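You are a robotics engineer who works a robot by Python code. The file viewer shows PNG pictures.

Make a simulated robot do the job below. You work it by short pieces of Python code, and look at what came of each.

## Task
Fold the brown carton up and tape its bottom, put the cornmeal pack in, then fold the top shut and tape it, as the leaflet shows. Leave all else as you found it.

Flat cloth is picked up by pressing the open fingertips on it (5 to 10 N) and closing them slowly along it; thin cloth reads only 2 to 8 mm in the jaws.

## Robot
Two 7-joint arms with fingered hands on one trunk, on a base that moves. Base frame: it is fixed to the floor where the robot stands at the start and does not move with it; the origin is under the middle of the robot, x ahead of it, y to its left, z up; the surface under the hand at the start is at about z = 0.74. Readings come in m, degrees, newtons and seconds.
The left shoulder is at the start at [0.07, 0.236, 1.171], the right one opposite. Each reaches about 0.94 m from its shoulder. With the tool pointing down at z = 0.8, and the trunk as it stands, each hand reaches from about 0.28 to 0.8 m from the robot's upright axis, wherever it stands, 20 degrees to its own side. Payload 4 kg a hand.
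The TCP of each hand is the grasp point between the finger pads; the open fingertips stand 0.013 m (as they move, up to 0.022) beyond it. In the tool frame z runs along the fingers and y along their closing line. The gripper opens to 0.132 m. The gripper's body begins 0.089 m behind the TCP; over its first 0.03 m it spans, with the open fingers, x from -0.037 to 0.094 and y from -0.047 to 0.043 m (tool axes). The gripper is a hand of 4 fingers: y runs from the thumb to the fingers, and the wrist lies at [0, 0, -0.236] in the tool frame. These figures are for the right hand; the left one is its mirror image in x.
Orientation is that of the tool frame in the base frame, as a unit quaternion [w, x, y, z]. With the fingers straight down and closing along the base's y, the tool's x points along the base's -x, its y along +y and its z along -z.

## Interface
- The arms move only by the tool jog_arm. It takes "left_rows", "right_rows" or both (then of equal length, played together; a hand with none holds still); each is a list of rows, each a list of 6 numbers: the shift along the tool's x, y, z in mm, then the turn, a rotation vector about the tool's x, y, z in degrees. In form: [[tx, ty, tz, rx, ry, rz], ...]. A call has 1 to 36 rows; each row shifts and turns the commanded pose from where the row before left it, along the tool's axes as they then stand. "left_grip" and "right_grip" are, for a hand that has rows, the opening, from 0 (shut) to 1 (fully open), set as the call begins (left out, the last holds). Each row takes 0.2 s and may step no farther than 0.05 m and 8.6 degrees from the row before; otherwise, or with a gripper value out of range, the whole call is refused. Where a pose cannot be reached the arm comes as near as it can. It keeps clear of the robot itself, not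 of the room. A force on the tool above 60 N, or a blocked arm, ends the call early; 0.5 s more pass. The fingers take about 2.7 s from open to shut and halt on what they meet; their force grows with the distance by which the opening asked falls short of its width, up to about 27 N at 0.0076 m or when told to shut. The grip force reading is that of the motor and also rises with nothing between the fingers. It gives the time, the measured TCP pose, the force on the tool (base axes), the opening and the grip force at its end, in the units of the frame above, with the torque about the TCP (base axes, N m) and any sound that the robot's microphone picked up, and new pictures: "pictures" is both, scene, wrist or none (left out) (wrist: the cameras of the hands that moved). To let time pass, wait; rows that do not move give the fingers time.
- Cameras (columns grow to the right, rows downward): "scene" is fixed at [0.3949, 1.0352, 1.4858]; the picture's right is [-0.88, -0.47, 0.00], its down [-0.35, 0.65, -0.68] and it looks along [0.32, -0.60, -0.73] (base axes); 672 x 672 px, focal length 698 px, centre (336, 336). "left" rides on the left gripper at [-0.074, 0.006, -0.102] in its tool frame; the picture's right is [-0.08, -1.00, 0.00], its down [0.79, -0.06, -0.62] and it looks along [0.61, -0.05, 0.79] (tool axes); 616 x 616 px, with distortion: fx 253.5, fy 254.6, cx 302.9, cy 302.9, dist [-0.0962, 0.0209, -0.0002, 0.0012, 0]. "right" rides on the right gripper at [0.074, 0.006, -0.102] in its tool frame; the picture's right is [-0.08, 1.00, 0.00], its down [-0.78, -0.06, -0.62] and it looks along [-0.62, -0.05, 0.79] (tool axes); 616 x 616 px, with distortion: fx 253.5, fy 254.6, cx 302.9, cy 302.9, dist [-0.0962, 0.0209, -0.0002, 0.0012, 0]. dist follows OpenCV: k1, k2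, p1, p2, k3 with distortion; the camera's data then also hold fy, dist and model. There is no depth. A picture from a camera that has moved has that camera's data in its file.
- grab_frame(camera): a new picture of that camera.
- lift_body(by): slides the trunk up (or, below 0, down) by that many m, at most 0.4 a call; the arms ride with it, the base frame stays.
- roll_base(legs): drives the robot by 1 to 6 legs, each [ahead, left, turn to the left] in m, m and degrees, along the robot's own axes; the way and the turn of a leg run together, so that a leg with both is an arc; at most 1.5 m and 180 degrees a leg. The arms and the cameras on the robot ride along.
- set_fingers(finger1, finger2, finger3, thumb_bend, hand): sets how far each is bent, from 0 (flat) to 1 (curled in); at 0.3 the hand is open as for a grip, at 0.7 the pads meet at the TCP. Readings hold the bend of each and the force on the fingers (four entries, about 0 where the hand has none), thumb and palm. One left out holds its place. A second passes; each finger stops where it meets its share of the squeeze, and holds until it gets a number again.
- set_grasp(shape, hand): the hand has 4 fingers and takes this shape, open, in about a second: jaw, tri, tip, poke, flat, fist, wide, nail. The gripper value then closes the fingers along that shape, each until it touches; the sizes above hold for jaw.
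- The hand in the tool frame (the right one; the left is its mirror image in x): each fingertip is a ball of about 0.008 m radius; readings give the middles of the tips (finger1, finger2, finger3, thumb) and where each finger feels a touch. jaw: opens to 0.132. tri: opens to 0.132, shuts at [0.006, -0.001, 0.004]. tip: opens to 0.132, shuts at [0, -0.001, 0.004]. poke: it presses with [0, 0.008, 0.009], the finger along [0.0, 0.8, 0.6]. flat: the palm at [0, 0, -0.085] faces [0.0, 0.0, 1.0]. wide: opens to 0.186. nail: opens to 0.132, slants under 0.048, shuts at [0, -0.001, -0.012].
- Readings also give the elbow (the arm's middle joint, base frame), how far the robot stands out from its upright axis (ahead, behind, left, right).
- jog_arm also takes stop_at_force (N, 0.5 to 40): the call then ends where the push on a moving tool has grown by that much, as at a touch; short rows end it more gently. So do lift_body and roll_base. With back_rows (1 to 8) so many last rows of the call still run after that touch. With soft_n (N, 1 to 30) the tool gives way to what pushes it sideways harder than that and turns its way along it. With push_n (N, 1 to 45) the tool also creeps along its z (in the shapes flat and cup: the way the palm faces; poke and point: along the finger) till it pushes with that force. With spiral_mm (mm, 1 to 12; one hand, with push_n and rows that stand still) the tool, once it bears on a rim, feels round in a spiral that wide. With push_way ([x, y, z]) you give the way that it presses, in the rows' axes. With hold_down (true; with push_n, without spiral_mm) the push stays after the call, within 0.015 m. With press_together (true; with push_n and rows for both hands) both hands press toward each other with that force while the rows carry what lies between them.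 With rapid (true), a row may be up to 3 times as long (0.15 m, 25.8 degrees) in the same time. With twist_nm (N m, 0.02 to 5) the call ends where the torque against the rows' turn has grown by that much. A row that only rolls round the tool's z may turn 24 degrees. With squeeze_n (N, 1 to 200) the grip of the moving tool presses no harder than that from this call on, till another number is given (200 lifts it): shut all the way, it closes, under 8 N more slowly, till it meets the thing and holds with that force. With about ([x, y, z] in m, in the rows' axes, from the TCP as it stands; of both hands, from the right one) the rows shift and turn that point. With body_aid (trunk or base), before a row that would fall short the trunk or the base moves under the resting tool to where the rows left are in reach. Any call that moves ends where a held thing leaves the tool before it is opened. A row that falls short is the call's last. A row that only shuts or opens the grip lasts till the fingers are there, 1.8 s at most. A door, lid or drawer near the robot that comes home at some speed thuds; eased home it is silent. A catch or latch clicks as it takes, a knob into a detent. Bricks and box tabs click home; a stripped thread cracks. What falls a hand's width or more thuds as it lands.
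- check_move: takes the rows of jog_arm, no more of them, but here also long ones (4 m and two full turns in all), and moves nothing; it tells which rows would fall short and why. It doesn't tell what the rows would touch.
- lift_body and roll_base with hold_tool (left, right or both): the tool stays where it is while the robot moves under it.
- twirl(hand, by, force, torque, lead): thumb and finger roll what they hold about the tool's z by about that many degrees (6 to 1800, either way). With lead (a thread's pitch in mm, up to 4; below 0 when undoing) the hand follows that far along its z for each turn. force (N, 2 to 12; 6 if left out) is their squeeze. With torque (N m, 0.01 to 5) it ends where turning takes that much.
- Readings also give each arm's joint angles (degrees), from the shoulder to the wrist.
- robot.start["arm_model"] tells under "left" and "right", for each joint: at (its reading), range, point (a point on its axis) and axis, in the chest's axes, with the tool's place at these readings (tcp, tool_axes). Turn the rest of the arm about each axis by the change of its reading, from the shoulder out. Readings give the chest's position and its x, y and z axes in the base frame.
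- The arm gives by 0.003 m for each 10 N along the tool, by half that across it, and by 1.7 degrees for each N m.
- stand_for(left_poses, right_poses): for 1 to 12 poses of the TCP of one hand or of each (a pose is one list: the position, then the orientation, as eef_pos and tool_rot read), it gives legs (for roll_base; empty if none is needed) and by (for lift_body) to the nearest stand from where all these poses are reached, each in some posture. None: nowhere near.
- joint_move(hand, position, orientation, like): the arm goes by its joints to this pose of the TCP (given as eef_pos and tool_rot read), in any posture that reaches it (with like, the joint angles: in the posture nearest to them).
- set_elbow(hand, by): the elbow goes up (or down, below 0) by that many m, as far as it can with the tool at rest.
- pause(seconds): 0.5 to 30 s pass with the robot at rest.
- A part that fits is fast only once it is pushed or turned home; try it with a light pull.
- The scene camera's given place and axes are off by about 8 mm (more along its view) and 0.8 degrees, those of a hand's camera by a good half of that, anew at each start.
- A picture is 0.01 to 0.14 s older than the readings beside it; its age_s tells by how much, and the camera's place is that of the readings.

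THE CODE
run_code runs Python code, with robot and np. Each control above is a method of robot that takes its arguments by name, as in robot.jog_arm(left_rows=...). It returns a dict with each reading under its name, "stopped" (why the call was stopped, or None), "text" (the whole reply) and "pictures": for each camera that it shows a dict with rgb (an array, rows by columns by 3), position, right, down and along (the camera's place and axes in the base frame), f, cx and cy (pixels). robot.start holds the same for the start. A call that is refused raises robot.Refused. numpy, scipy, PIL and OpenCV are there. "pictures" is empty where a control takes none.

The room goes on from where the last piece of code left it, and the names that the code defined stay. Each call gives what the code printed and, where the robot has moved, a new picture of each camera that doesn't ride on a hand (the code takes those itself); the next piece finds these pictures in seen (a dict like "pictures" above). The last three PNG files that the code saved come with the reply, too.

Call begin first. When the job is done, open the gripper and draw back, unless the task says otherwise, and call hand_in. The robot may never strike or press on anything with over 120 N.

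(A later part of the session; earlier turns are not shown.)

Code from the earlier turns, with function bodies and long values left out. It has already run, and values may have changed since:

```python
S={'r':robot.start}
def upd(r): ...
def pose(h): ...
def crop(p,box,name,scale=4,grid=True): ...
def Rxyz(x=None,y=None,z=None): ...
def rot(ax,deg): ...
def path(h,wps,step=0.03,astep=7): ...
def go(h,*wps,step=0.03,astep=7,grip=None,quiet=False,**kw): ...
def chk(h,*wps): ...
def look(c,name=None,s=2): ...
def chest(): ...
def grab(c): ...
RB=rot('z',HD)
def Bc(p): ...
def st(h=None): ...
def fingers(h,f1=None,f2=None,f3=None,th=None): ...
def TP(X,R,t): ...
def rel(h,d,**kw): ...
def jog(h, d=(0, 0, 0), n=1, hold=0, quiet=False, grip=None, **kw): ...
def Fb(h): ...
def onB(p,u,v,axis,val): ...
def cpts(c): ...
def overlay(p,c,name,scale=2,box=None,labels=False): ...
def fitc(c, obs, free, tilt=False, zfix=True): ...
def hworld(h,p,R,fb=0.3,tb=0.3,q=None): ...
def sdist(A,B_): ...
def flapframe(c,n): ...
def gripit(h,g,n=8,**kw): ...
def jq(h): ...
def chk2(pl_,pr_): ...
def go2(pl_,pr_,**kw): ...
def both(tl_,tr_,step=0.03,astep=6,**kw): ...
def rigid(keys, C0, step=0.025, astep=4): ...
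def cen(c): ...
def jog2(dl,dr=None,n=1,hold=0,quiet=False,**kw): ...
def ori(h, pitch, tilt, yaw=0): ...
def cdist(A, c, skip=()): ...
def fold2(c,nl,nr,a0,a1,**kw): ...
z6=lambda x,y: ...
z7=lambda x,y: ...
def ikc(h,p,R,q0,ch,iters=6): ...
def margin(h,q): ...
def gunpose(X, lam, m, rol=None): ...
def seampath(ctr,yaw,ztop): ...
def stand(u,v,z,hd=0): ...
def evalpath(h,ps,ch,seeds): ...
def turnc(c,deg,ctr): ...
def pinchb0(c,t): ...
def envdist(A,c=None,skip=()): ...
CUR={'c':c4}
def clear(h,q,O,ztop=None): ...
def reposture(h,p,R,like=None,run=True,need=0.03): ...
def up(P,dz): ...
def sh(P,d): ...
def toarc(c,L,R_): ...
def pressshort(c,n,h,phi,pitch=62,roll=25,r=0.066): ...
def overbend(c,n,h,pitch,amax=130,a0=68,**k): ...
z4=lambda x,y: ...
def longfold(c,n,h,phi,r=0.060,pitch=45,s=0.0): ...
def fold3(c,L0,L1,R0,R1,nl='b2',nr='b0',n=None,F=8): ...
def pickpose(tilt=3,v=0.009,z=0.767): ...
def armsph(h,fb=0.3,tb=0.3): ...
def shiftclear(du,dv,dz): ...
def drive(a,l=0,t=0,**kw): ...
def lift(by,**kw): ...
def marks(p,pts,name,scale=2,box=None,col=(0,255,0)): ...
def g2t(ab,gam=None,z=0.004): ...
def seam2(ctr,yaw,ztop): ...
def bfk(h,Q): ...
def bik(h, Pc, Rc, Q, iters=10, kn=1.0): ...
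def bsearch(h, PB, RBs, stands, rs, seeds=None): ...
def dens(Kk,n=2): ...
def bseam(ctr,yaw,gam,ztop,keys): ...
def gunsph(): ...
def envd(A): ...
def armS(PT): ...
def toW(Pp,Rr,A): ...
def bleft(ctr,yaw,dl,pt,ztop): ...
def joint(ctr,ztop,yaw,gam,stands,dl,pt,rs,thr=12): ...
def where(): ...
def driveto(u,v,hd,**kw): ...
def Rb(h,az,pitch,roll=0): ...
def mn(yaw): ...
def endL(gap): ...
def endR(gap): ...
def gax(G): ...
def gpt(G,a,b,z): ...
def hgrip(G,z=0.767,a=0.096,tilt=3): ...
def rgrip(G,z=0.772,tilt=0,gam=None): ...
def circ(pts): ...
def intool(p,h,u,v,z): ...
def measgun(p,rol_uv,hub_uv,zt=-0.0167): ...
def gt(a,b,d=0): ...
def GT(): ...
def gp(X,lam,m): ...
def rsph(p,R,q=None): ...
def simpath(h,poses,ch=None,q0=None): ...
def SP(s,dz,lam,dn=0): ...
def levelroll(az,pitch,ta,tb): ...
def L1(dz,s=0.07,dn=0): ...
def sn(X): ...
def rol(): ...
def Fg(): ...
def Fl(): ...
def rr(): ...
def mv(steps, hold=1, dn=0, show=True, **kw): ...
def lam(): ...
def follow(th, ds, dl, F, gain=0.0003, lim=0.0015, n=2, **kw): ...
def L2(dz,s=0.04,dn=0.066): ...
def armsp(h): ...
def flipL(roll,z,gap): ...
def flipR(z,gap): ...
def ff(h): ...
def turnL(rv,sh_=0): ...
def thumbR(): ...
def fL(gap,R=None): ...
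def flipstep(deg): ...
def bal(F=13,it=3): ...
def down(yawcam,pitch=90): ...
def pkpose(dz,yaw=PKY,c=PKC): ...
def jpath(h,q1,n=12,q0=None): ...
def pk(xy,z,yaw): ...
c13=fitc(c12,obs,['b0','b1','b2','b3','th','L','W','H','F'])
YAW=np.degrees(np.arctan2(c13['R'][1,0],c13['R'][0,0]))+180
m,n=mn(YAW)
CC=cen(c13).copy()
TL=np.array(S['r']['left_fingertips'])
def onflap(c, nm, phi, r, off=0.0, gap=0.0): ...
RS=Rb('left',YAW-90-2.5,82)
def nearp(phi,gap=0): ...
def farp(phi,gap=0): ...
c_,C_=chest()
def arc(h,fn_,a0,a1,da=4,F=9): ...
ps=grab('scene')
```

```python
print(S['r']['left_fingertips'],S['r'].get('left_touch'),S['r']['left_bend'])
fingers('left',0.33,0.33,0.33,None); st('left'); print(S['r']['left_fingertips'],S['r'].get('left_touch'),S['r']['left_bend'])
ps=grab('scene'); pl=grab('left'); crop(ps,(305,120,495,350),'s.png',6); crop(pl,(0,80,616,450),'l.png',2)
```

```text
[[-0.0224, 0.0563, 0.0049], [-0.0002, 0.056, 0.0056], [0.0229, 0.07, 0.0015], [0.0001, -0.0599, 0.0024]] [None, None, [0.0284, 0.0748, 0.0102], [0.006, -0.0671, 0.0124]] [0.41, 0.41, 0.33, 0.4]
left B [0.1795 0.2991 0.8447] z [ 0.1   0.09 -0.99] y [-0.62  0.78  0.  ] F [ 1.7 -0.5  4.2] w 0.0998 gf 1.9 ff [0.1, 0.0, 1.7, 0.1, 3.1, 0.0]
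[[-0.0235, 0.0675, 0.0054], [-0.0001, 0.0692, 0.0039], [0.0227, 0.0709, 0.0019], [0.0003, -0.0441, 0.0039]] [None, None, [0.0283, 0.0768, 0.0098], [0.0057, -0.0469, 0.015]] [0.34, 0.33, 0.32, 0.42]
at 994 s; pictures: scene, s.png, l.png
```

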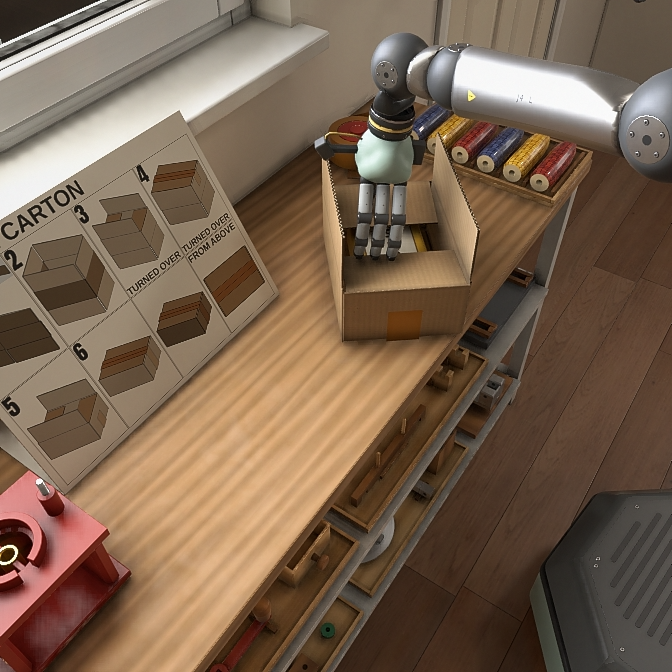

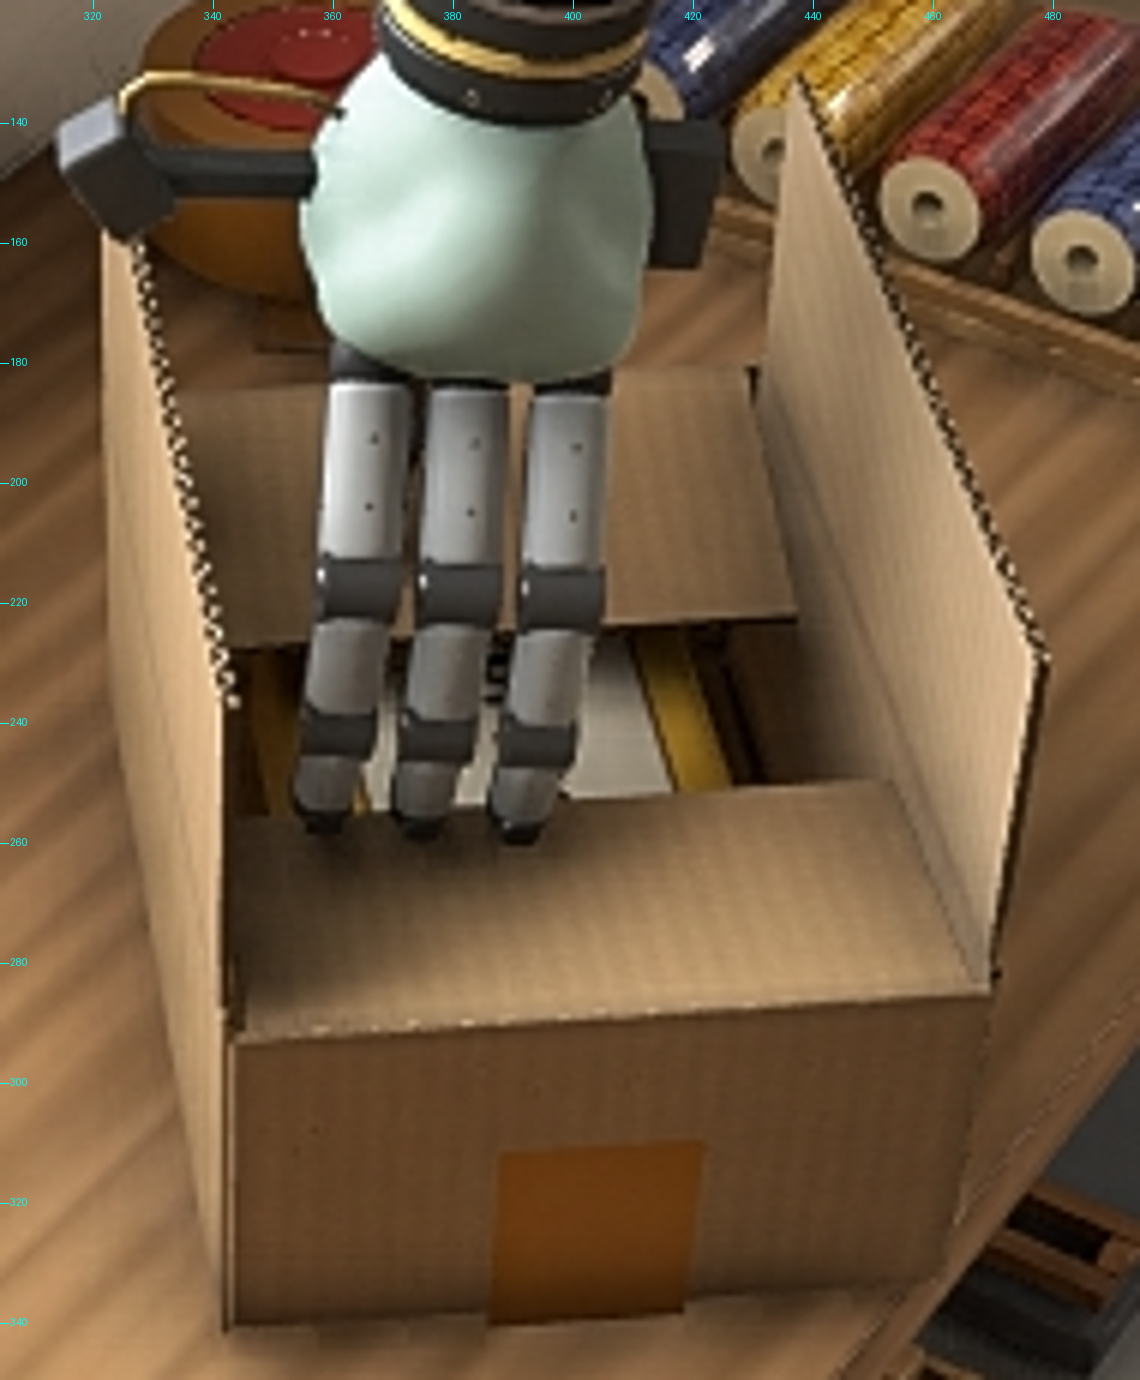

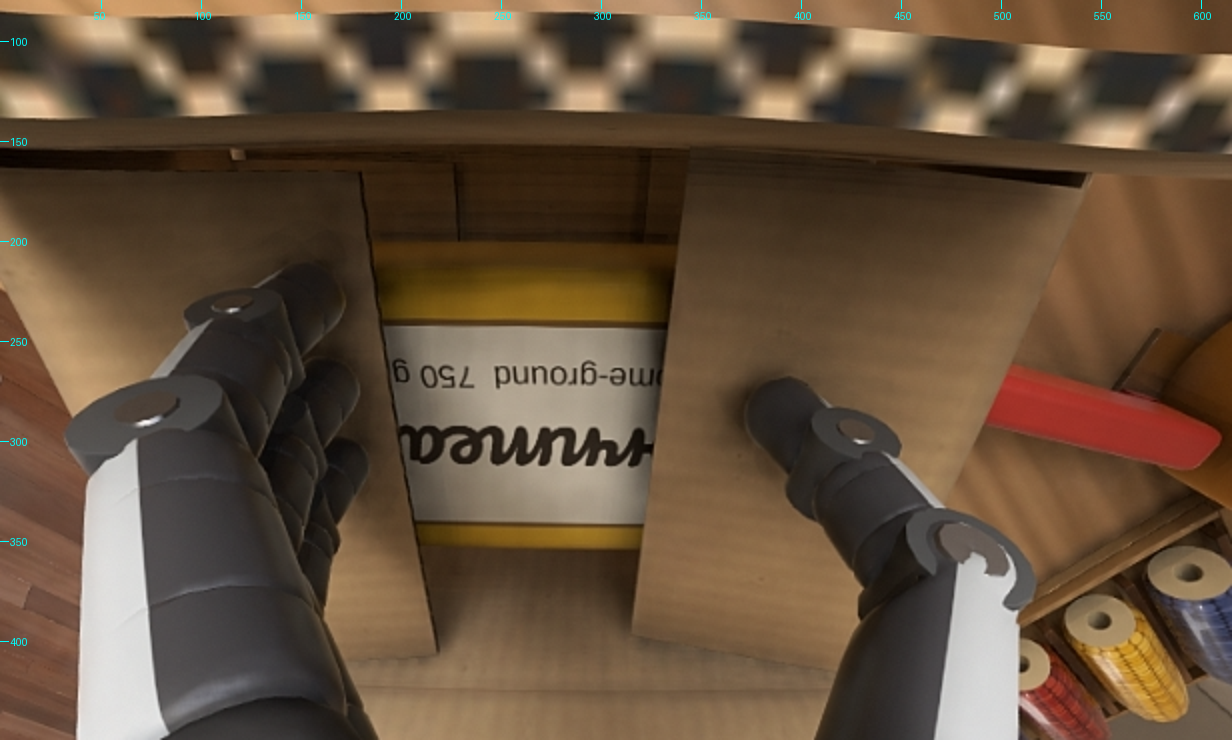

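```python
c14=fitc(dict(c13,o=c13['o']+m*0.02),[(ps,'b2e1',343,236.5),(ps,'b0e0',478,229.5),(ps,'b0e1',438,132.5),(ps,'bc3',342,290),(ps,'bc0',470.5,282),(ps,'tc3',342,341),(ps,'bc1',430.5,181)],['b0','b2'])
c14['o']=c14['o']+[-0.003,0.003,0]; c14.update(b1=98,b3=98); CUR['c']=c14
YAW=np.degrees(np.arctan2(c14['R'][1,0],c14['R'][0,0]))+180; m,n=mn(YAW); CC=cen(c14).copy(); CC[2]=0.845; print(YAW,CC,cpts(c14)['bc0'])
print('left at',sn(Bc(pose('left')[0])))
fingers('right',0,0,0,0.45); upd(robot.pause(seconds=2)); TR=np.array(S['r']['right_fingertips']); print(TR)
def Rfront(lean): return RB@Rxyz(x=m,z=np.array([0,0,-1.])*np.cos(np.radians(lean))+n*np.sin(np.radians(lean)))
def frontp(phi,gap=0,lean=15): return TP(onflap(c14,'b0',phi,0.070,0.035,gap),Rfront(lean),TR[1])
print(sn(onflap(c14,'b0',0,0.07,0.035)))
Lh=np.vstack([hworld('left',*pose('left'),0.33,0.45),armsp('left')])
for phi in (0,25,50,90):
    A=hworld('right',*frontp(phi),0,0.45); print(phi,sdist(A,Lh),envdist(A,dict(c14,b0=phi),('b0',)))
print(jq('right'),Bc(pose('right')[0]))
wl=[up(frontp(0,0.06),0.06),frontp(0,0.01),frontp(50),frontp(90)]
ps_=path('right',wl,0.05,15)
for (p_,R_),(q,mg) in zip(ps_,simpath('right',ps_)): print(Bc(p_).round(3),q.round(),round(mg),envdist(hworld('right',p_,R_,0,0.45,q),c14),sdist(hworld('right',p_,R_,0,0.45,q),Lh)[0])
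chk('right',*wl)
```

```text
res [1.2 1.5 1.  0.9 1.2 0.  3. ]
o [-0.0021  0.3318  0.742 ] x [ 0.6647 -0.7471 -0.0001] z [ 0.0001 -0.0001  1.    ] {'b0': -0.3482, 'b2': 0.4694}
131.6569215726423 [0.1426 0.2979 0.845 ] [-0.0051  0.3348  0.845 ]
left at [-0.0236  0.0283 -0.0003]
[[ 0.0222  0.0961 -0.0078]
 [-0.0002  0.0948 -0.0076]
 [-0.0234  0.0965 -0.0086]
 [ 0.0001 -0.0419 -0.0001]]
[-0.0313 -0.0959  0.0699]
0 (0.052, 10, 43) (0.068, 'w0', 0)
25 (0.032, 0, 37) (0.07, 'w0', 0)
50 (0.02, 0, 26) (0.059, 'b1', 18)
90 (0.023, 18, 31) (0.017, 'b1', 18)
[ 90.   46.5 -96.8  77.3 -73.5   9.9 153.5] [ 0.0564 -0.1597  1.0639]
[ 0.045 -0.121  1.047] [  92.   45. -104.   85.  -67.    8.  151.] 17 (0.245, 'tray', 27) 0.289
[ 0.035 -0.082  1.029] [  92.   43. -106.   91.  -64.    5.  146.] 20 (0.225, 'tray', 27) 0.24
[ 0.024 -0.043  1.012] [  90.   41. -107.   95.  -61.    0.  141.] 23 (0.206, 'tray', 27) 0.197
[ 0.013 -0.005  0.995] [  89.   37. -108.   98.  -59.   -4.  134.] 25 (0.158, 'b0', 0) 0.164
[0.002 0.034 0.978] [  87.   34. -108.  100.  -57.   -9.  127.] 27 (0.118, 'b0', 0) 0.138
[-0.009  0.073  0.96 ] [  84.   29. -109.  100.  -56.  -13.  120.] 28 (0.094, 'b0', 0) 0.097
[-0.02   0.112  0.943] [  82.   25. -109.  100.  -55.  -17.  111.] 29 (0.072, 'b0', 0) 0.075
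[-0.001  0.128  0.913] [  77.   20. -108.   91.  -53.  -17.  107.] 31 (0.034, 'b0', 0) 0.059
[0.017 0.145 0.883] [  73.   16. -106.   82.  -52.  -17.  102.] 32 (0.003, 'b0', 18) 0.058
[0.042 0.167 0.874] [  71.   10. -104.   73.  -53.  -16.   98.] 31 (-0.007, 'b0', 3) 0.041
[0.067 0.189 0.866] [  69.    4. -102.   61.  -53.  -14.   94.] 27 (-0.005, 'b0', 6) 0.02
[0.084 0.205 0.823] [  64.   -4. -102.   43.  -49.  -10.   85.] 19 (-0.013, 'b0', 8) 0.023
7 rows: every row is in reach
right fingertips at the last pose, as now bent (base frame): [[0.686, 0.264, 0.856], [0.698, 0.245, 0.856], [0.713, 0.227, 0.857], [0.592, 0.17, 0.812]]
at 998 s; pictures: scene
```

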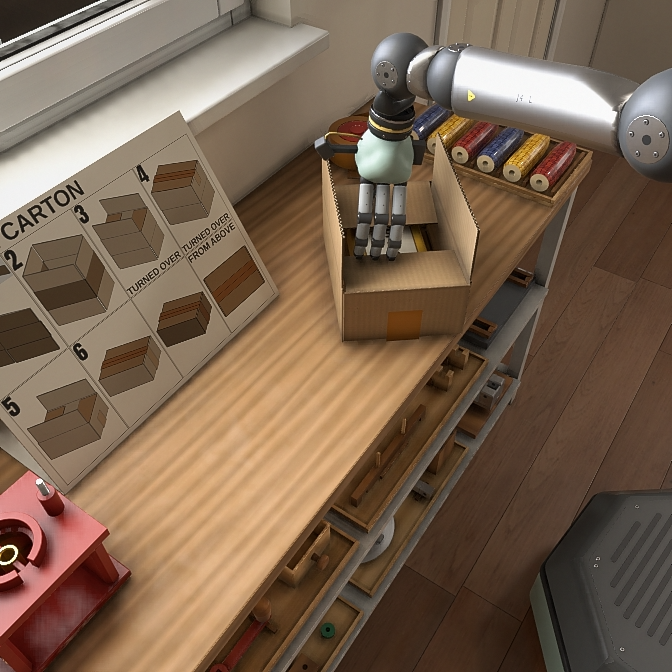

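```python
go('right',up(frontp(0,0.06),0.06),step=0.03,quiet=True)
TR=np.array(S['r']['right_fingertips']); print(TR)
go('right',frontp(0,0.012),step=0.012,stop_at_force=4)
for a0,a1 in ((-5,15),(15,35),(35,50)):
    ok=arc('right',frontp,a0,a1); print('   left',Fl(),ff('left'))
    if not ok: break
pl=look('left','l.png',1)
```

```text
[[ 0.0236  0.103  -0.0124]
 [-0.0002  0.1038 -0.0132]
 [-0.0226  0.1025 -0.0132]
 [ 0.     -0.0466  0.0023]]
right B [0.0108 0.1395 0.8752] z [ 0.2   0.18 -0.96] y [0.72 0.64 0.26] F [0.4 0.  1.1] w 0.138 gf 0.0 ff [0.0, 0.1, 0.0, 0.0, 0.0, 0.1]
  off by 0.0033 0.3
15 F [ 1.1 -4.1 -0.5] [1.1 1.7 1.1 0.  0.  0. ] [-0.0335 -0.1766  0.0303]
   left [0.4 0.8 3.3] [0.  0.  1.5 0.  1.8 0.1]
35 F [-1.7 -5.2  2. ] [2.  0.9 2.4 0.  0.1 0. ] [-0.0308 -0.1507  0.0235]
   left [-0.3  0.5  2.9] [0.  0.1 1.4 0.1 1.7 0. ]
50 F [-0.3 -2.3  2.9] [1.1 1.2 2.6 0.  0.  0. ] [-0.0307 -0.1339  0.015 ]
   left [0.2 0.5 3.3] [0.  0.  1.5 0.  1.7 0. ]
at 1010 s; pictures: scene, l.png
```

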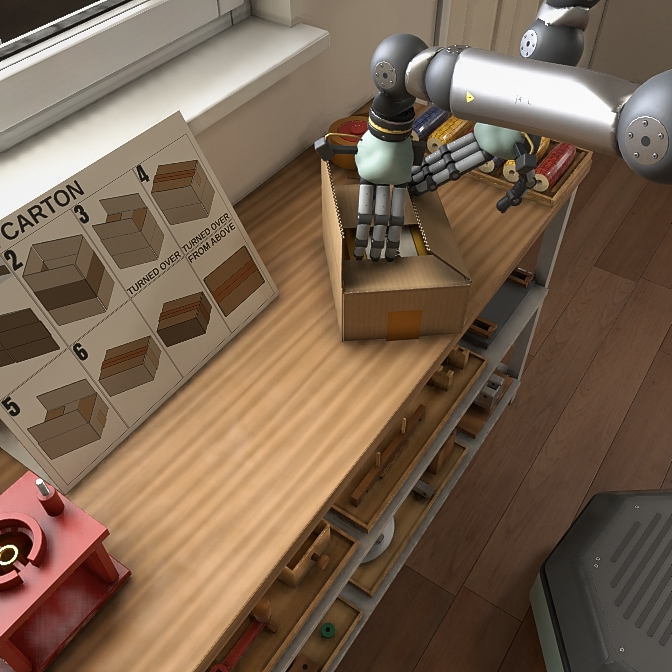

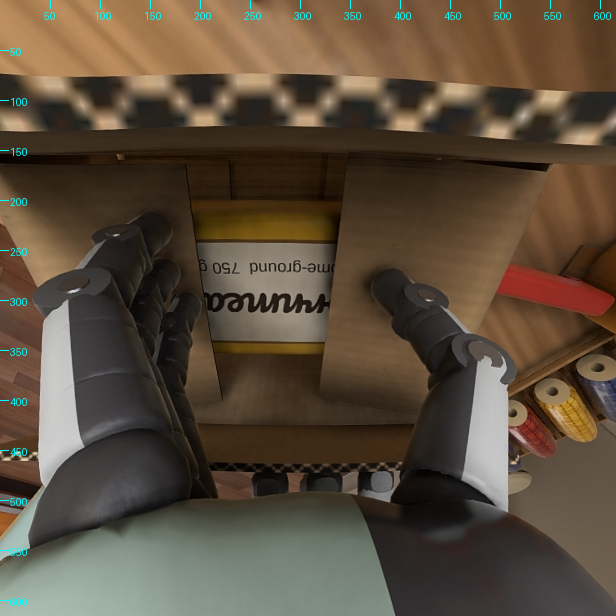

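```python
arc('right',frontp,50,57)
jog('left',n*0.004+[0,0,0.02],n=4,hold=1,quiet=True); print(Fl(),Fb('right'))
rel('left',n*0.0+[0,0,0.09],step=0.012); print(jq('left'))
pl0=look('left','l.png',1)
for a0,a1 in ((57,72),(72,84),(84,89)):
    if not arc('right',frontp,a0,a1,F=6): break
pl=look('left','l2.png',2)
```

```text
57 F [ 0.4 -2.3  4.1] [0.3 1.5 2.8 0.  0.1 0. ] [-0.0306 -0.128   0.0071]
STOPPED: stopped in row 4 (right hand): the held thing left the tool; the commanded pose is now the measured one
>> stopped in row 4 (right hand): the held thing left the tool; the commanded pose is now the measured one
[-0.5  0.7  2.2] [-1.1573 -0.4365  2.3   ]
STOPPED: stopped in row 3 (left hand): the held thing left the tool; the commanded pose is now the measured one
>> stopped in row 3 (left hand): the held thing left the tool; the commanded pose is now the measured one
left B [0.1775 0.2995 0.8685] z [ 0.1   0.09 -0.99] y [-0.62  0.78  0.01] F [ 0.3  0.8 -0.3] w 0.0994 gf 0.1 ff [0.0, 0.0, 0.1, 0.0, 0.0, 0.1]
  off by 0.0754 0.2
[ 36.7  -4.  -13.2  50.6  18.4 -83.1 131.3]
72 F [-1.1 -3.3  2.7] [1.6 0.9 1.1 0.1 0.1 0.1] [-0.0316 -0.1201 -0.0087]
84 F [ 0.  -0.9  2.2] [0.2 2.3 1.  0.  0.  0. ] [-0.0316 -0.1141 -0.0219]
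  off by 0.0032 0.3
89 F [-1.5  2.5  4.9] [0.8 3.4 0.3 0.1 0.  0. ] [-0.03   -0.1105 -0.0267]
at 1017 s; pictures: scene, l.png, l2.png
```

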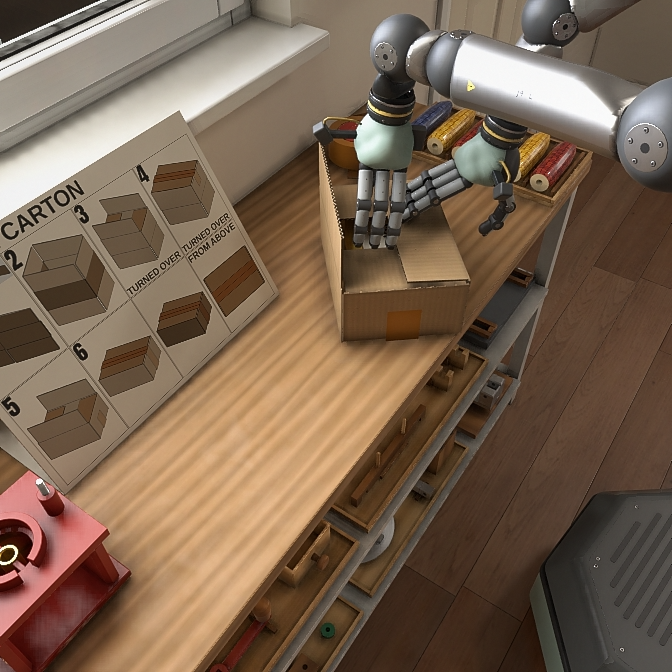

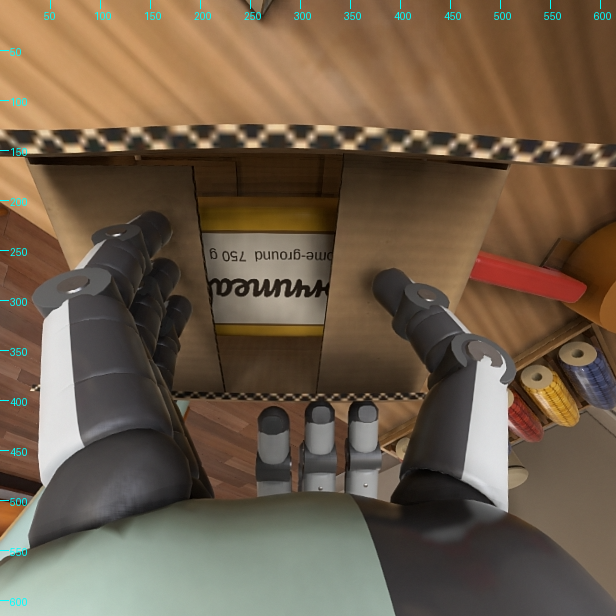

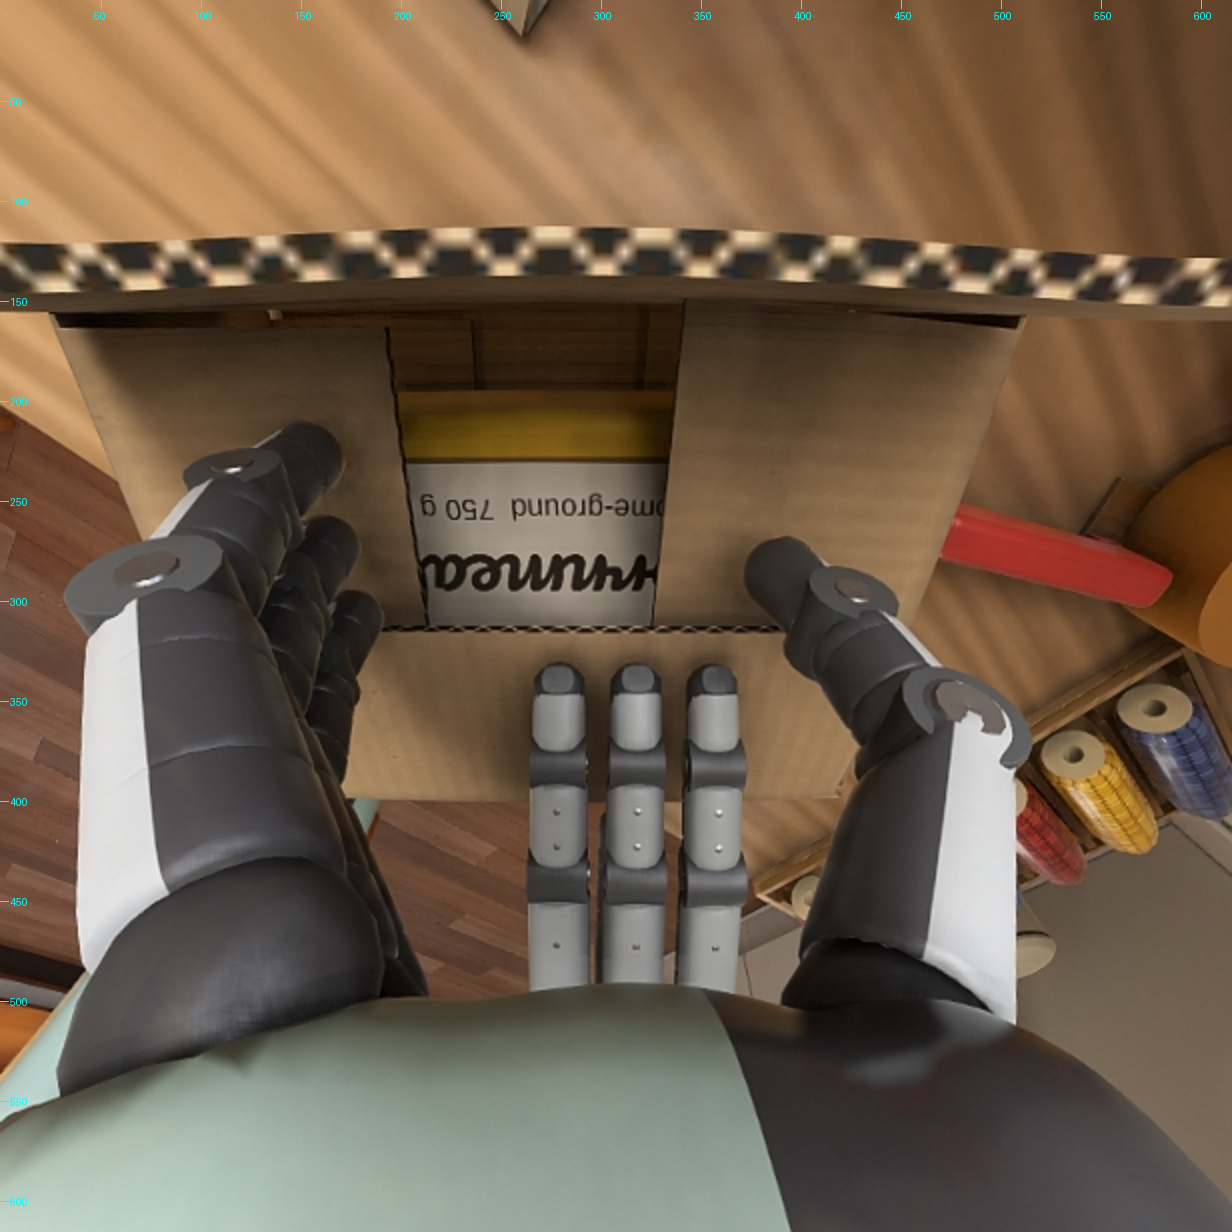

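```python
jog('right',(0,0,-0.002),hold=1,quiet=True); print(Fb('right'))
rel('left',(0,0,0.085),step=0.015)
gripit('left',0.55,n=4); TL=np.array(S['r']['left_fingertips']); print(TL)
RS=Rb('left',YAW-90,82)
def rearp(phi,gap=0): return TP(onflap(c14,'b2',phi,0.070,0.045,gap),RS,TL[2])
print(sn(onflap(c14,'b2',0,0.07,0.045)))
Rh=np.vstack([hworld('right',*pose('right'),0,0.45),armsp('right')])
for phi in (0,30,60,90):
    A=hworld('left',*rearp(phi),0.48,0.48); print(phi,sdist(A,Rh),cdist(A,dict(c14,b0=90,b2=phi)),envdist(A))
r=chk('left',up(rearp(0,0.012),0.035),rearp(0),rearp(45),rearp(88))
if 'every row' in r['text']:
    go('left',up(rearp(0,0.012),0.035),step=0.02); go('left',rearp(0,0.010),step=0.01,stop_at_force=4)
    for a0,a1 in ((-5,20),(20,45),(45,70),(70,84),(84,88)):
        ok=arc('left',rearp,a0,a1,F=8); print('   right',Fb('right').round(1))
        if not ok: break
pl=look('left','l.png',2)
```

```text
[1.7903 1.9195 4.5   ]
left B [0.176  0.3    0.9544] z [ 0.1   0.09 -0.99] y [-0.62  0.78  0.01] F [-0.7  0.4  0.1] w 0.0994 gf 0.0 ff [0.0, 0.0, 0.0, 0.1, 0.1, 0.1]
  off by 0.0038 0.0
left B [0.176  0.2996 0.9542] z [ 0.1   0.09 -0.99] y [-0.62  0.78  0.01] F [-0.5 -0.1  0.4] w 0.0715 gf 0.0 ff [0.0, 0.1, 0.1, 0.1, 0.0, 0.0]
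[[-0.023   0.0441  0.0056]
 [ 0.0003  0.0435  0.0048]
 [ 0.0238  0.044   0.0046]
 [ 0.0008 -0.0454  0.0032]]
[0.0413 0.0959 0.0699]
0 (0.122, 18, 0) (-0.003, 'b2', 21) (0.107, 'leaflet', 27)
30 (0.092, 18, 0) (0.001, 'b2', 18) (0.134, 'leaflet', 41)
60 (0.061, 18, 0) (0.0, 'b2', 18) (0.14, 'bench', 18)
90 (0.04, 28, 18) (-0.0, 'b2', 18) (0.107, 'bench', 18)
4 rows: every row is in reach
left fingertips at the last pose, as now bent (base frame): [[0.723, 0.349, 0.863], [0.705, 0.336, 0.86], [0.686, 0.323, 0.856], [0.756, 0.263, 0.861]]
left B [0.2447 0.3833 0.9572] z [ 0.1   0.09 -0.99] y [-0.66  0.75 -0.  ] F [-0.4 -1.   0.9] w 0.0715 gf 0.0 ff [0.1, 0.0, 0.0, 0.1, 0.1, 0.0]
left B [0.2412 0.3823 0.9224] z [ 0.11  0.09 -0.99] y [-0.67  0.75 -0.  ] F [ 0.4 -0.5  0.5] w 0.0715 gf 0.1 ff [0.0, 0.1, 0.0, 0.0, 0.1, 0.0]
20 F [ 0.5  4.5 -0.5] [0.1 0.  5.  0.  0.  0. ] [-0.0028  0.0963  0.0772]
   right [-0.7 -1.   5.4]
  off by 0.0036 0.6
45 F [2.3 5.2 2.3] [0.  0.1 5.3 0.  0.1 0. ] [-0.0008  0.0644  0.0667]
   right [-3.5 -1.1  5.7]
70 F [2.4 2.7 4. ] [0. 0. 5. 0. 0. 0.] [-0.0044  0.0462  0.042 ]
   right [-2.3 -1.8  6.3]
84 F [-0.8  2.9  4.2] [0.  0.  4.4 0.  0.1 0. ] [-0.0044  0.0401  0.0248]
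   right [-1.6 -1.2  5.8]
88 F [-1.2  0.6  4.4] [0.  0.  4.  0.  0.  0.1] [-0.0041  0.0382  0.0204]
   right [-1.5 -0.6  5.6]
at 1033 s; pictures: scene, l.png
```

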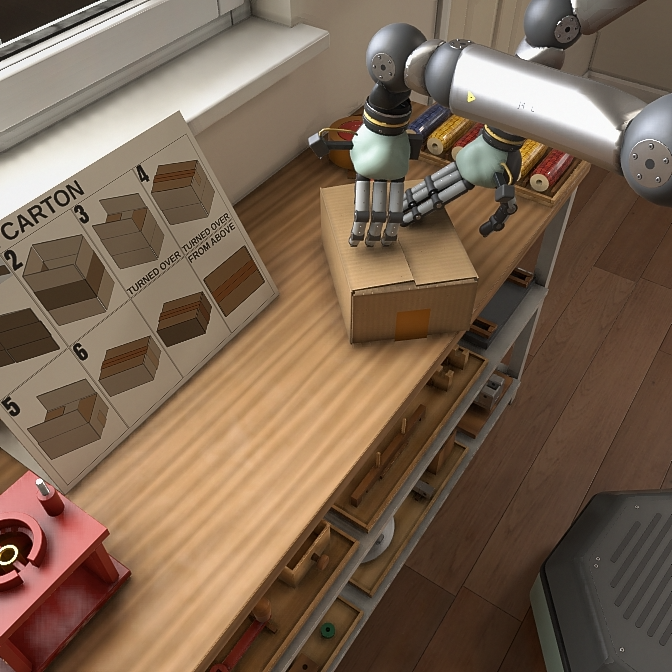

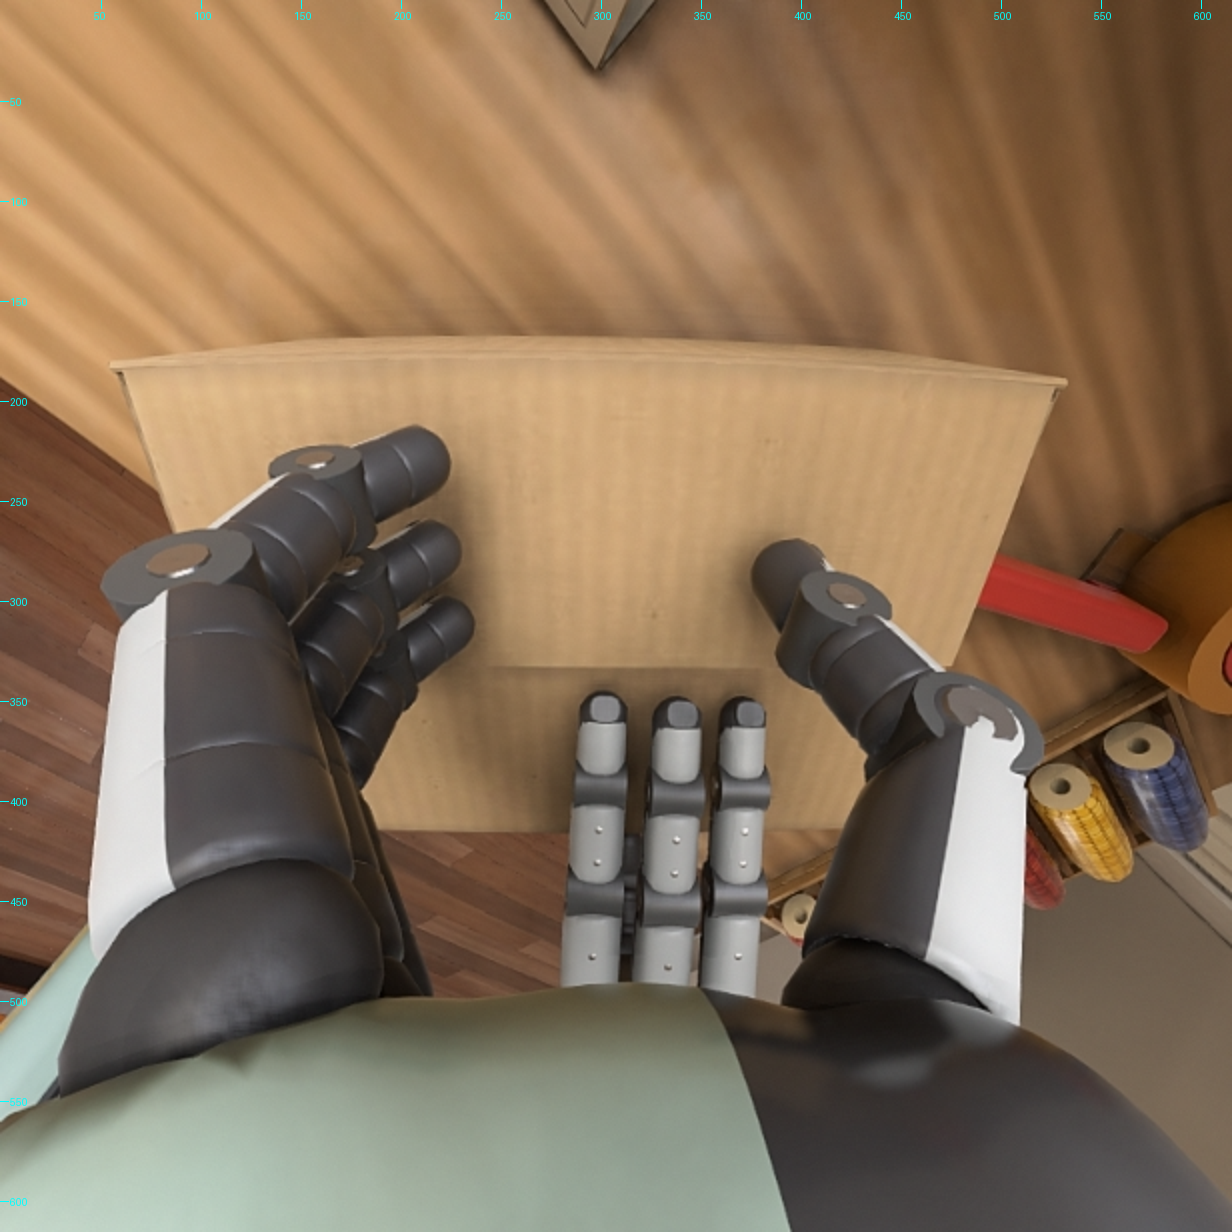

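```python
for i in range(6):
    fl,fr=Fb('left')[2],Fb('right')[2]
    if fl>9 and fr>9: break
    jog2((0,0,-0.002 if fl<9 else 0),(0,0,-0.002 if fr<9 else 0),hold=2,quiet=True); print(Bc(pose('left')[0])[2].round(4),Fb('left').round(1),Fb('right').round(1),ff('left'),ff('right'))
pl=grab('left'); ps=grab('scene')
crop(ps,(305,170,495,360),'s.png',6); crop(pl,(30,150,570,430),'l.png',2)
```

```text
0.8627 [ 1.5 -1.8  3. ] [-2.5 -1.1  7.1] [0.  0.  3.6 0.  0.  0. ] [1.9 0.  4.6 0.  0.1 0.1]
0.8616 [-0.1 -2.1  6.7] [-1.5 -0.8  2.2] [0.  0.  6.6 0.1 0.  0. ] [0.1 2.5 0.3 0.1 0.  0.1]
0.8615 [-0.8 -0.2 11.2] [-0.6 -0.1  7.4] [ 0.   0.  11.1  0.   0.   0. ] [0.1 5.  2.5 0.1 0.  0. ]
0.8621 [ 0.6 -0.9 11.2] [-0.7 -1.   9.6] [ 0.1  0.  11.3  0.   0.1  0.1] [0.4 6.1 2.7 0.1 0.1 0.1]
at 1037 s; pictures: scene, s.png, l.png
```

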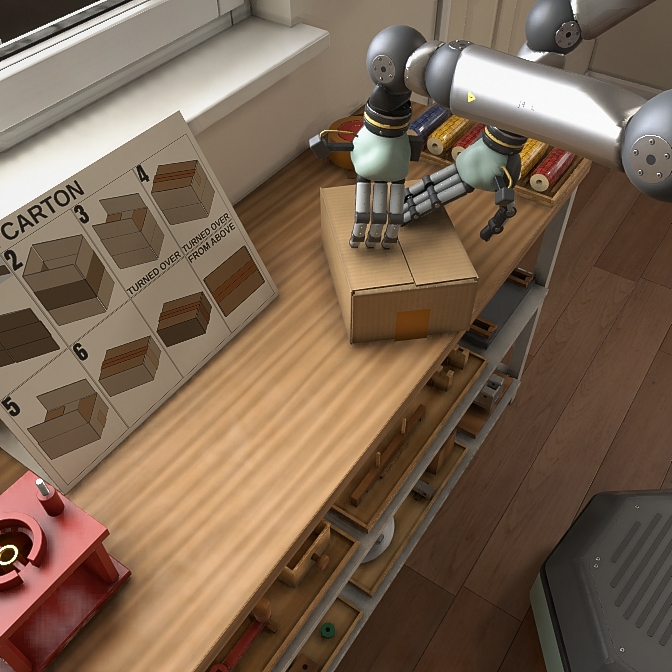

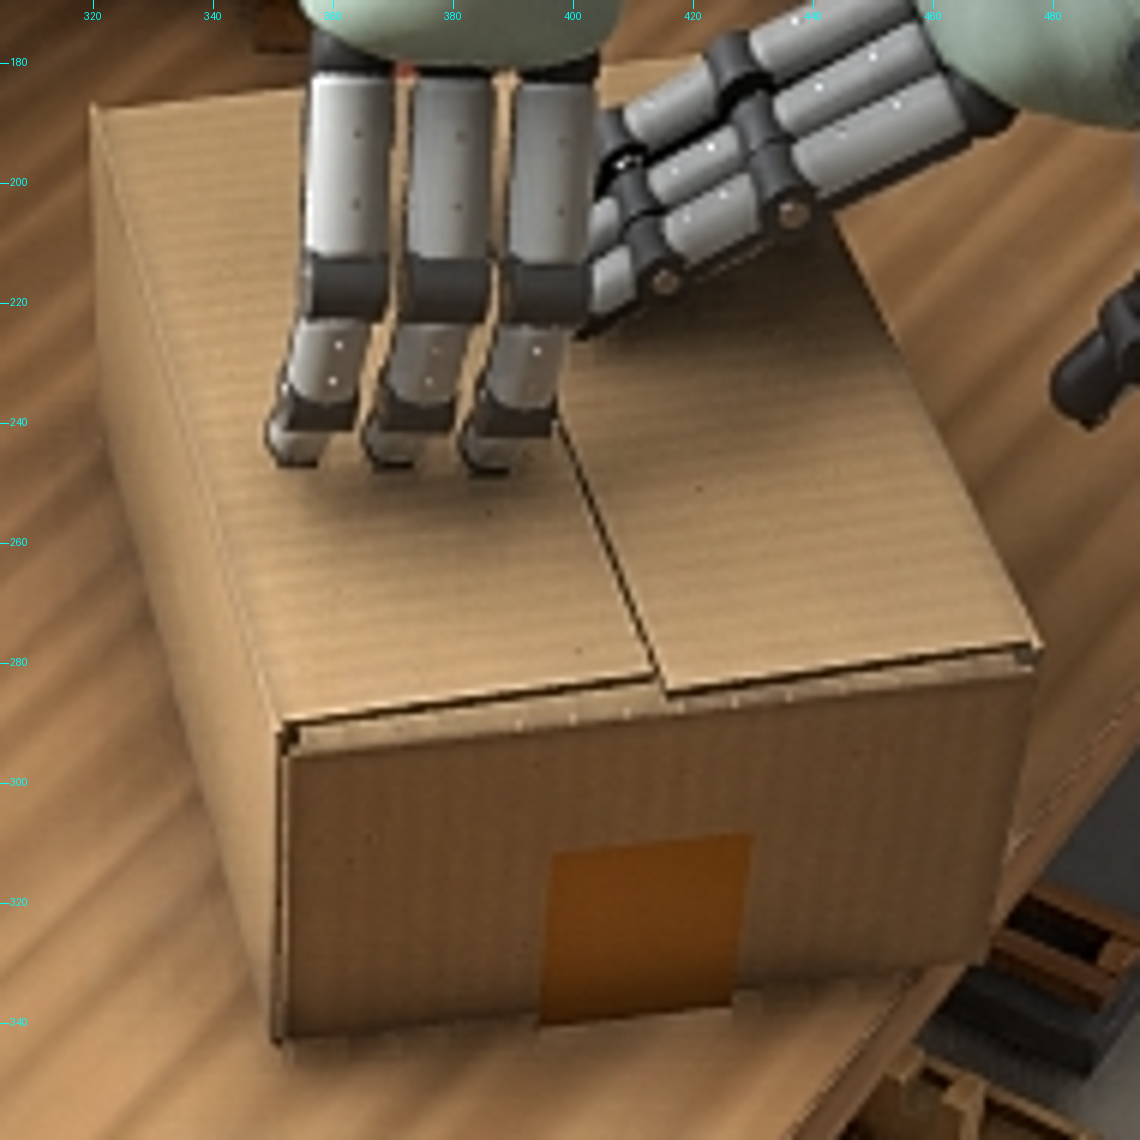

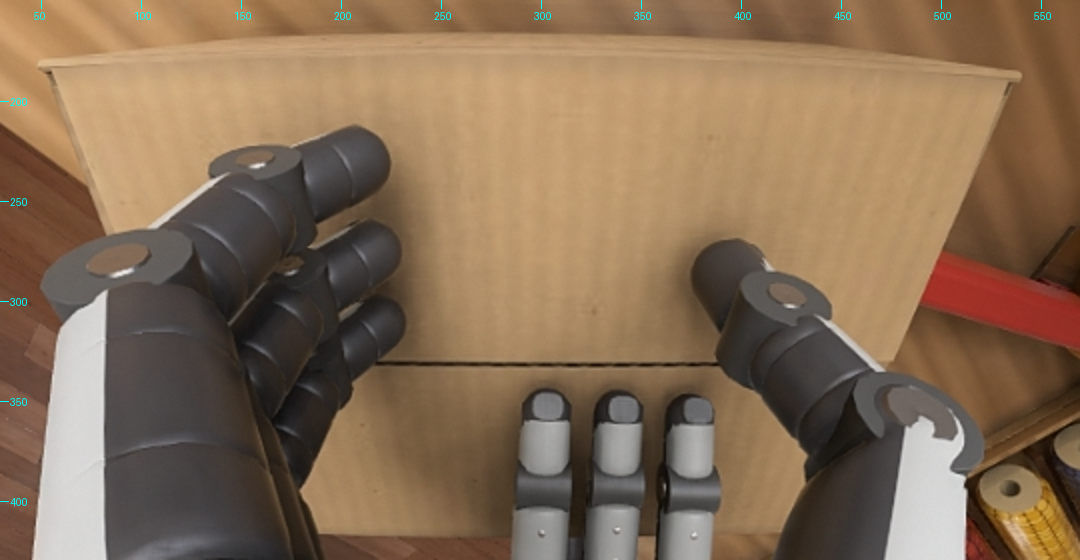

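```python
a=onB(pl,48,182,2,0.845); b=onB(pl,540,187,2,0.845); s0=onB(pl,220,331,2,0.846); s1=onB(pl,385,332,2,0.846)
yw=np.degrees(np.arctan2(*(a-b)[1::-1])); mm,nn=mn(yw); ctr=(a+b)/2; ctr=ctr+nn*(((s0+s1)/2-ctr)@nn)+mm*0.003; print(a,b,np.linalg.norm(a-b),yw,ctr)
tgtc=np.array([0.166,0.285,ctr[2]])
pl_,pr_=rigid([(tgtc,rot('z',130-yw))],ctr,step=0.003,astep=1)
chk2(pl_,pr_)
go2(pl_,pr_,stop_at_force=20)
pl=grab('left'); ps=grab('scene'); crop(ps,(305,160,495,350),'s.png',5); crop(pl,(30,150,570,430),'l.png',2)
```

```text
[0.1202 0.4416 0.845 ] [0.2916 0.2725 0.845 ] 0.24076910817314118 135.3830044433825 [0.1425 0.2971 0.845 ]
every row is in reach
left fingertips at the last pose, as now bent (base frame): [[0.748, 0.332, 0.855], [0.729, 0.321, 0.852], [0.708, 0.311, 0.847], [0.773, 0.244, 0.853]]
right fingertips at the last pose, as now bent (base frame): [[0.704, 0.249, 0.844], [0.714, 0.229, 0.842], [0.726, 0.209, 0.842], [0.592, 0.158, 0.79]]
left B [0.1971 0.3076 0.862 ] z [ 0.1   0.08 -0.99] y [-0.6   0.8   0.01] F [-4.4  3.5 10.4] w 0.0718 gf 0.1 ff [0.1, 0.0, 9.8, 0.0, 0.1, 0.0]
right B [0.093  0.1967 0.8086] z [ 0.22  0.16 -0.96] y [0.77 0.58 0.27] F [-1.3  2.5  8.8] w 0.1356 gf 4.6 ff [3.4, 2.0, 3.7, 0.1, 0.0, 0.1]
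at 1039 s; pictures: scene, s.png, l.png
```

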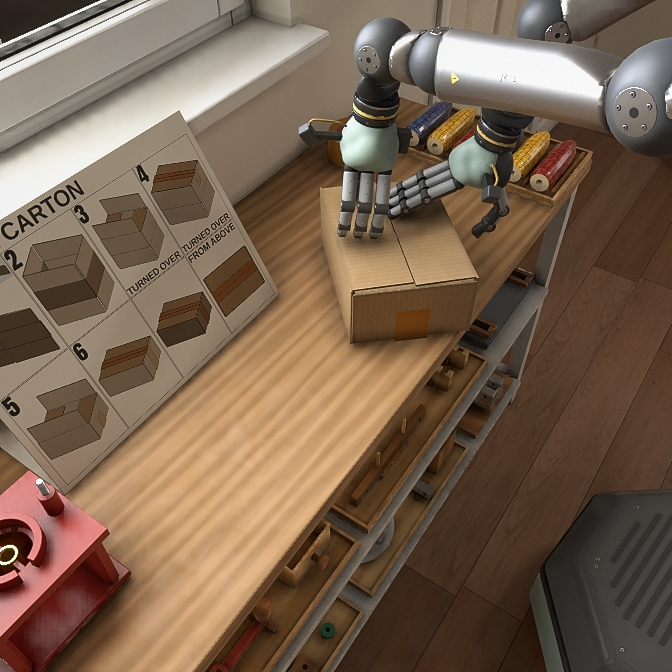

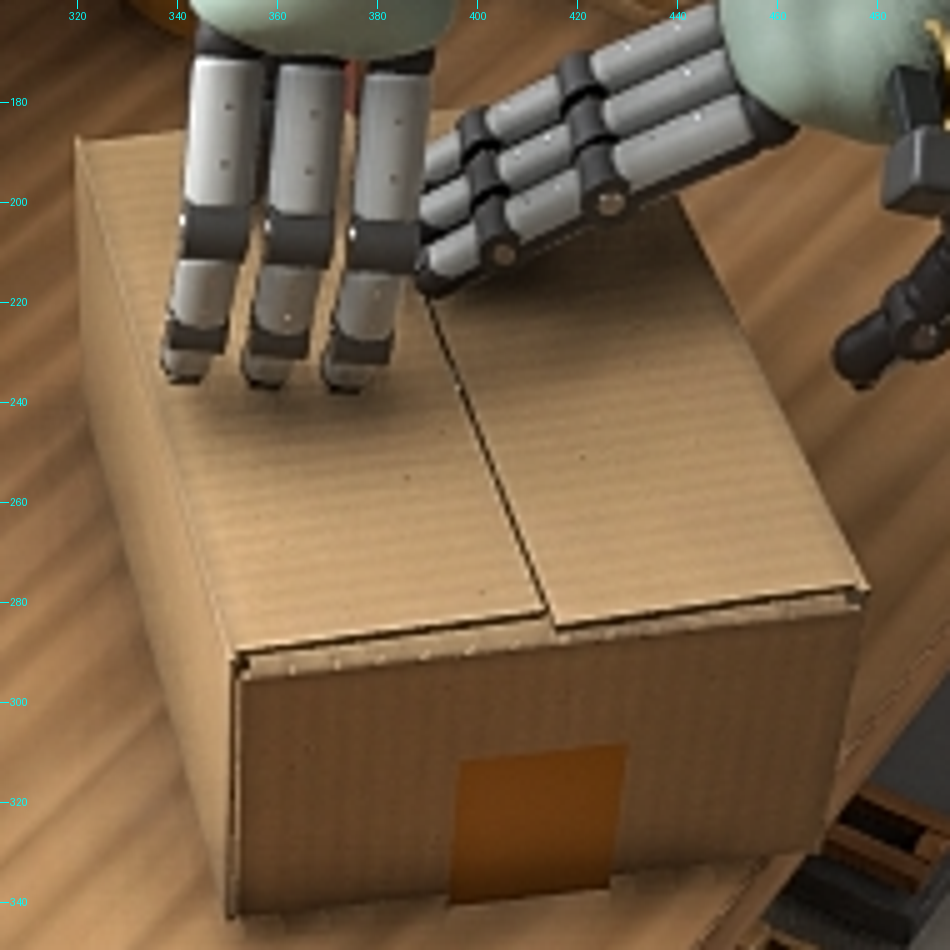

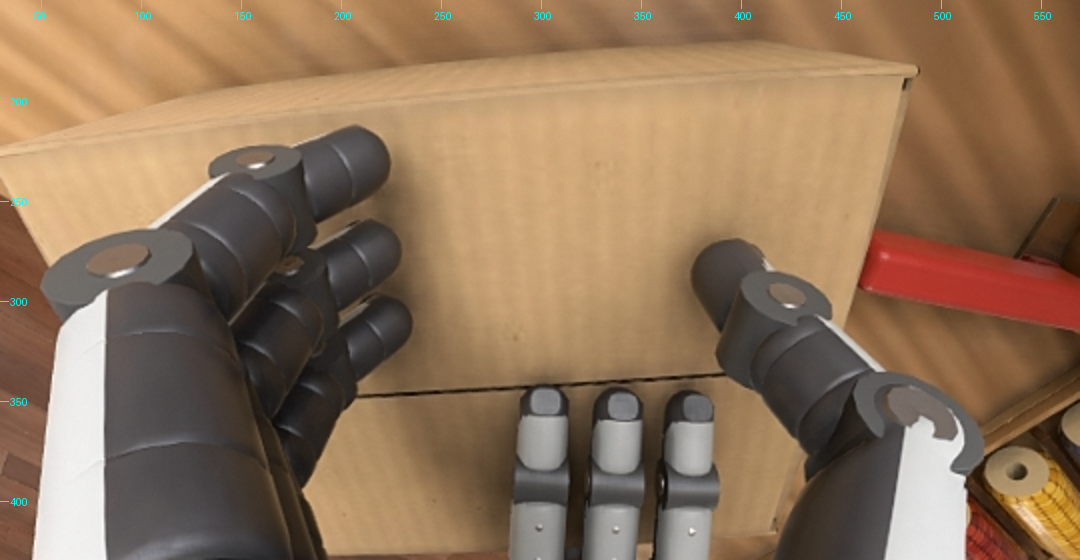

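```python
def liftoff(dl,dr,tries=4):
    t={h:(pose(h)[0]+RB@np.array(d,float),pose(h)[1]) for h,d in (('left',dl),('right',dr))}
    for i in range(tries):
        both(t['left'],t['right'],step=0.01)
        if not S['r']['stopped']: break
liftoff((0,0,0.10),-n*0.03+[0,0,0.13])
gripit('right',1.0,n=3)
ps=grab('scene'); crop(ps,(305,140,495,350),'s.png',5)
plQ=look('left','l.png',2); print(jq('left'),jq('right'))
```

```text
STOPPED: stopped in row 5 (right hand): the held thing left the tool; the commanded pose is now the measured one
>> stopped in row 5 (right hand): the held thing left the tool; the commanded pose is now the measured one
left B [0.1982 0.3083 0.8829] z [ 0.11  0.08 -0.99] y [-0.6  0.8 -0. ] F [-0.4 -0.3  0.7] w 0.0719 gf 0.0 ff [0.1, 0.0, 0.5, 0.0, 0.0, 0.0]
right B [0.0871 0.1894 0.8386] z [ 0.2   0.15 -0.97] y [0.78 0.58 0.25] F [-0.1  0.8  1.4] w 0.1393 gf 0.1 ff [0.7, 0.0, 0.0, 0.1, 0.0, 0.0]
left B [0.1967 0.3074 0.9616] z [ 0.09  0.09 -0.99] y [-0.59  0.8   0.01] F [-0.5  0.3 -0.1] w 0.0722 gf 0.1 ff [0.0, 0.0, 0.1, 0.1, 0.0, 0.0]
right B [0.0703 0.1756 0.9393] z [ 0.21  0.16 -0.96] y [0.77 0.58 0.26] F [-0.3  0.9 -0.1] w 0.1387 gf 0.0 ff [0.0, 0.0, 0.0, 0.0, 0.0, 0.0]
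right B [0.0699 0.1755 0.9384] z [ 0.21  0.16 -0.96] y [0.77 0.58 0.26] F [ 0.9 -0.1 -0.4] w 0.1313 gf 0.0 ff [0.1, 0.0, 0.0, 0.0, 0.1, 0.0]
[ 40.7  -1.6 -15.8  59.5  21.7 -96.4 126.3] [  77.5    9.9 -102.3   75.   -58.1  -13.5  107.3]
at 1045 s; pictures: scene, s.png, l.png
```

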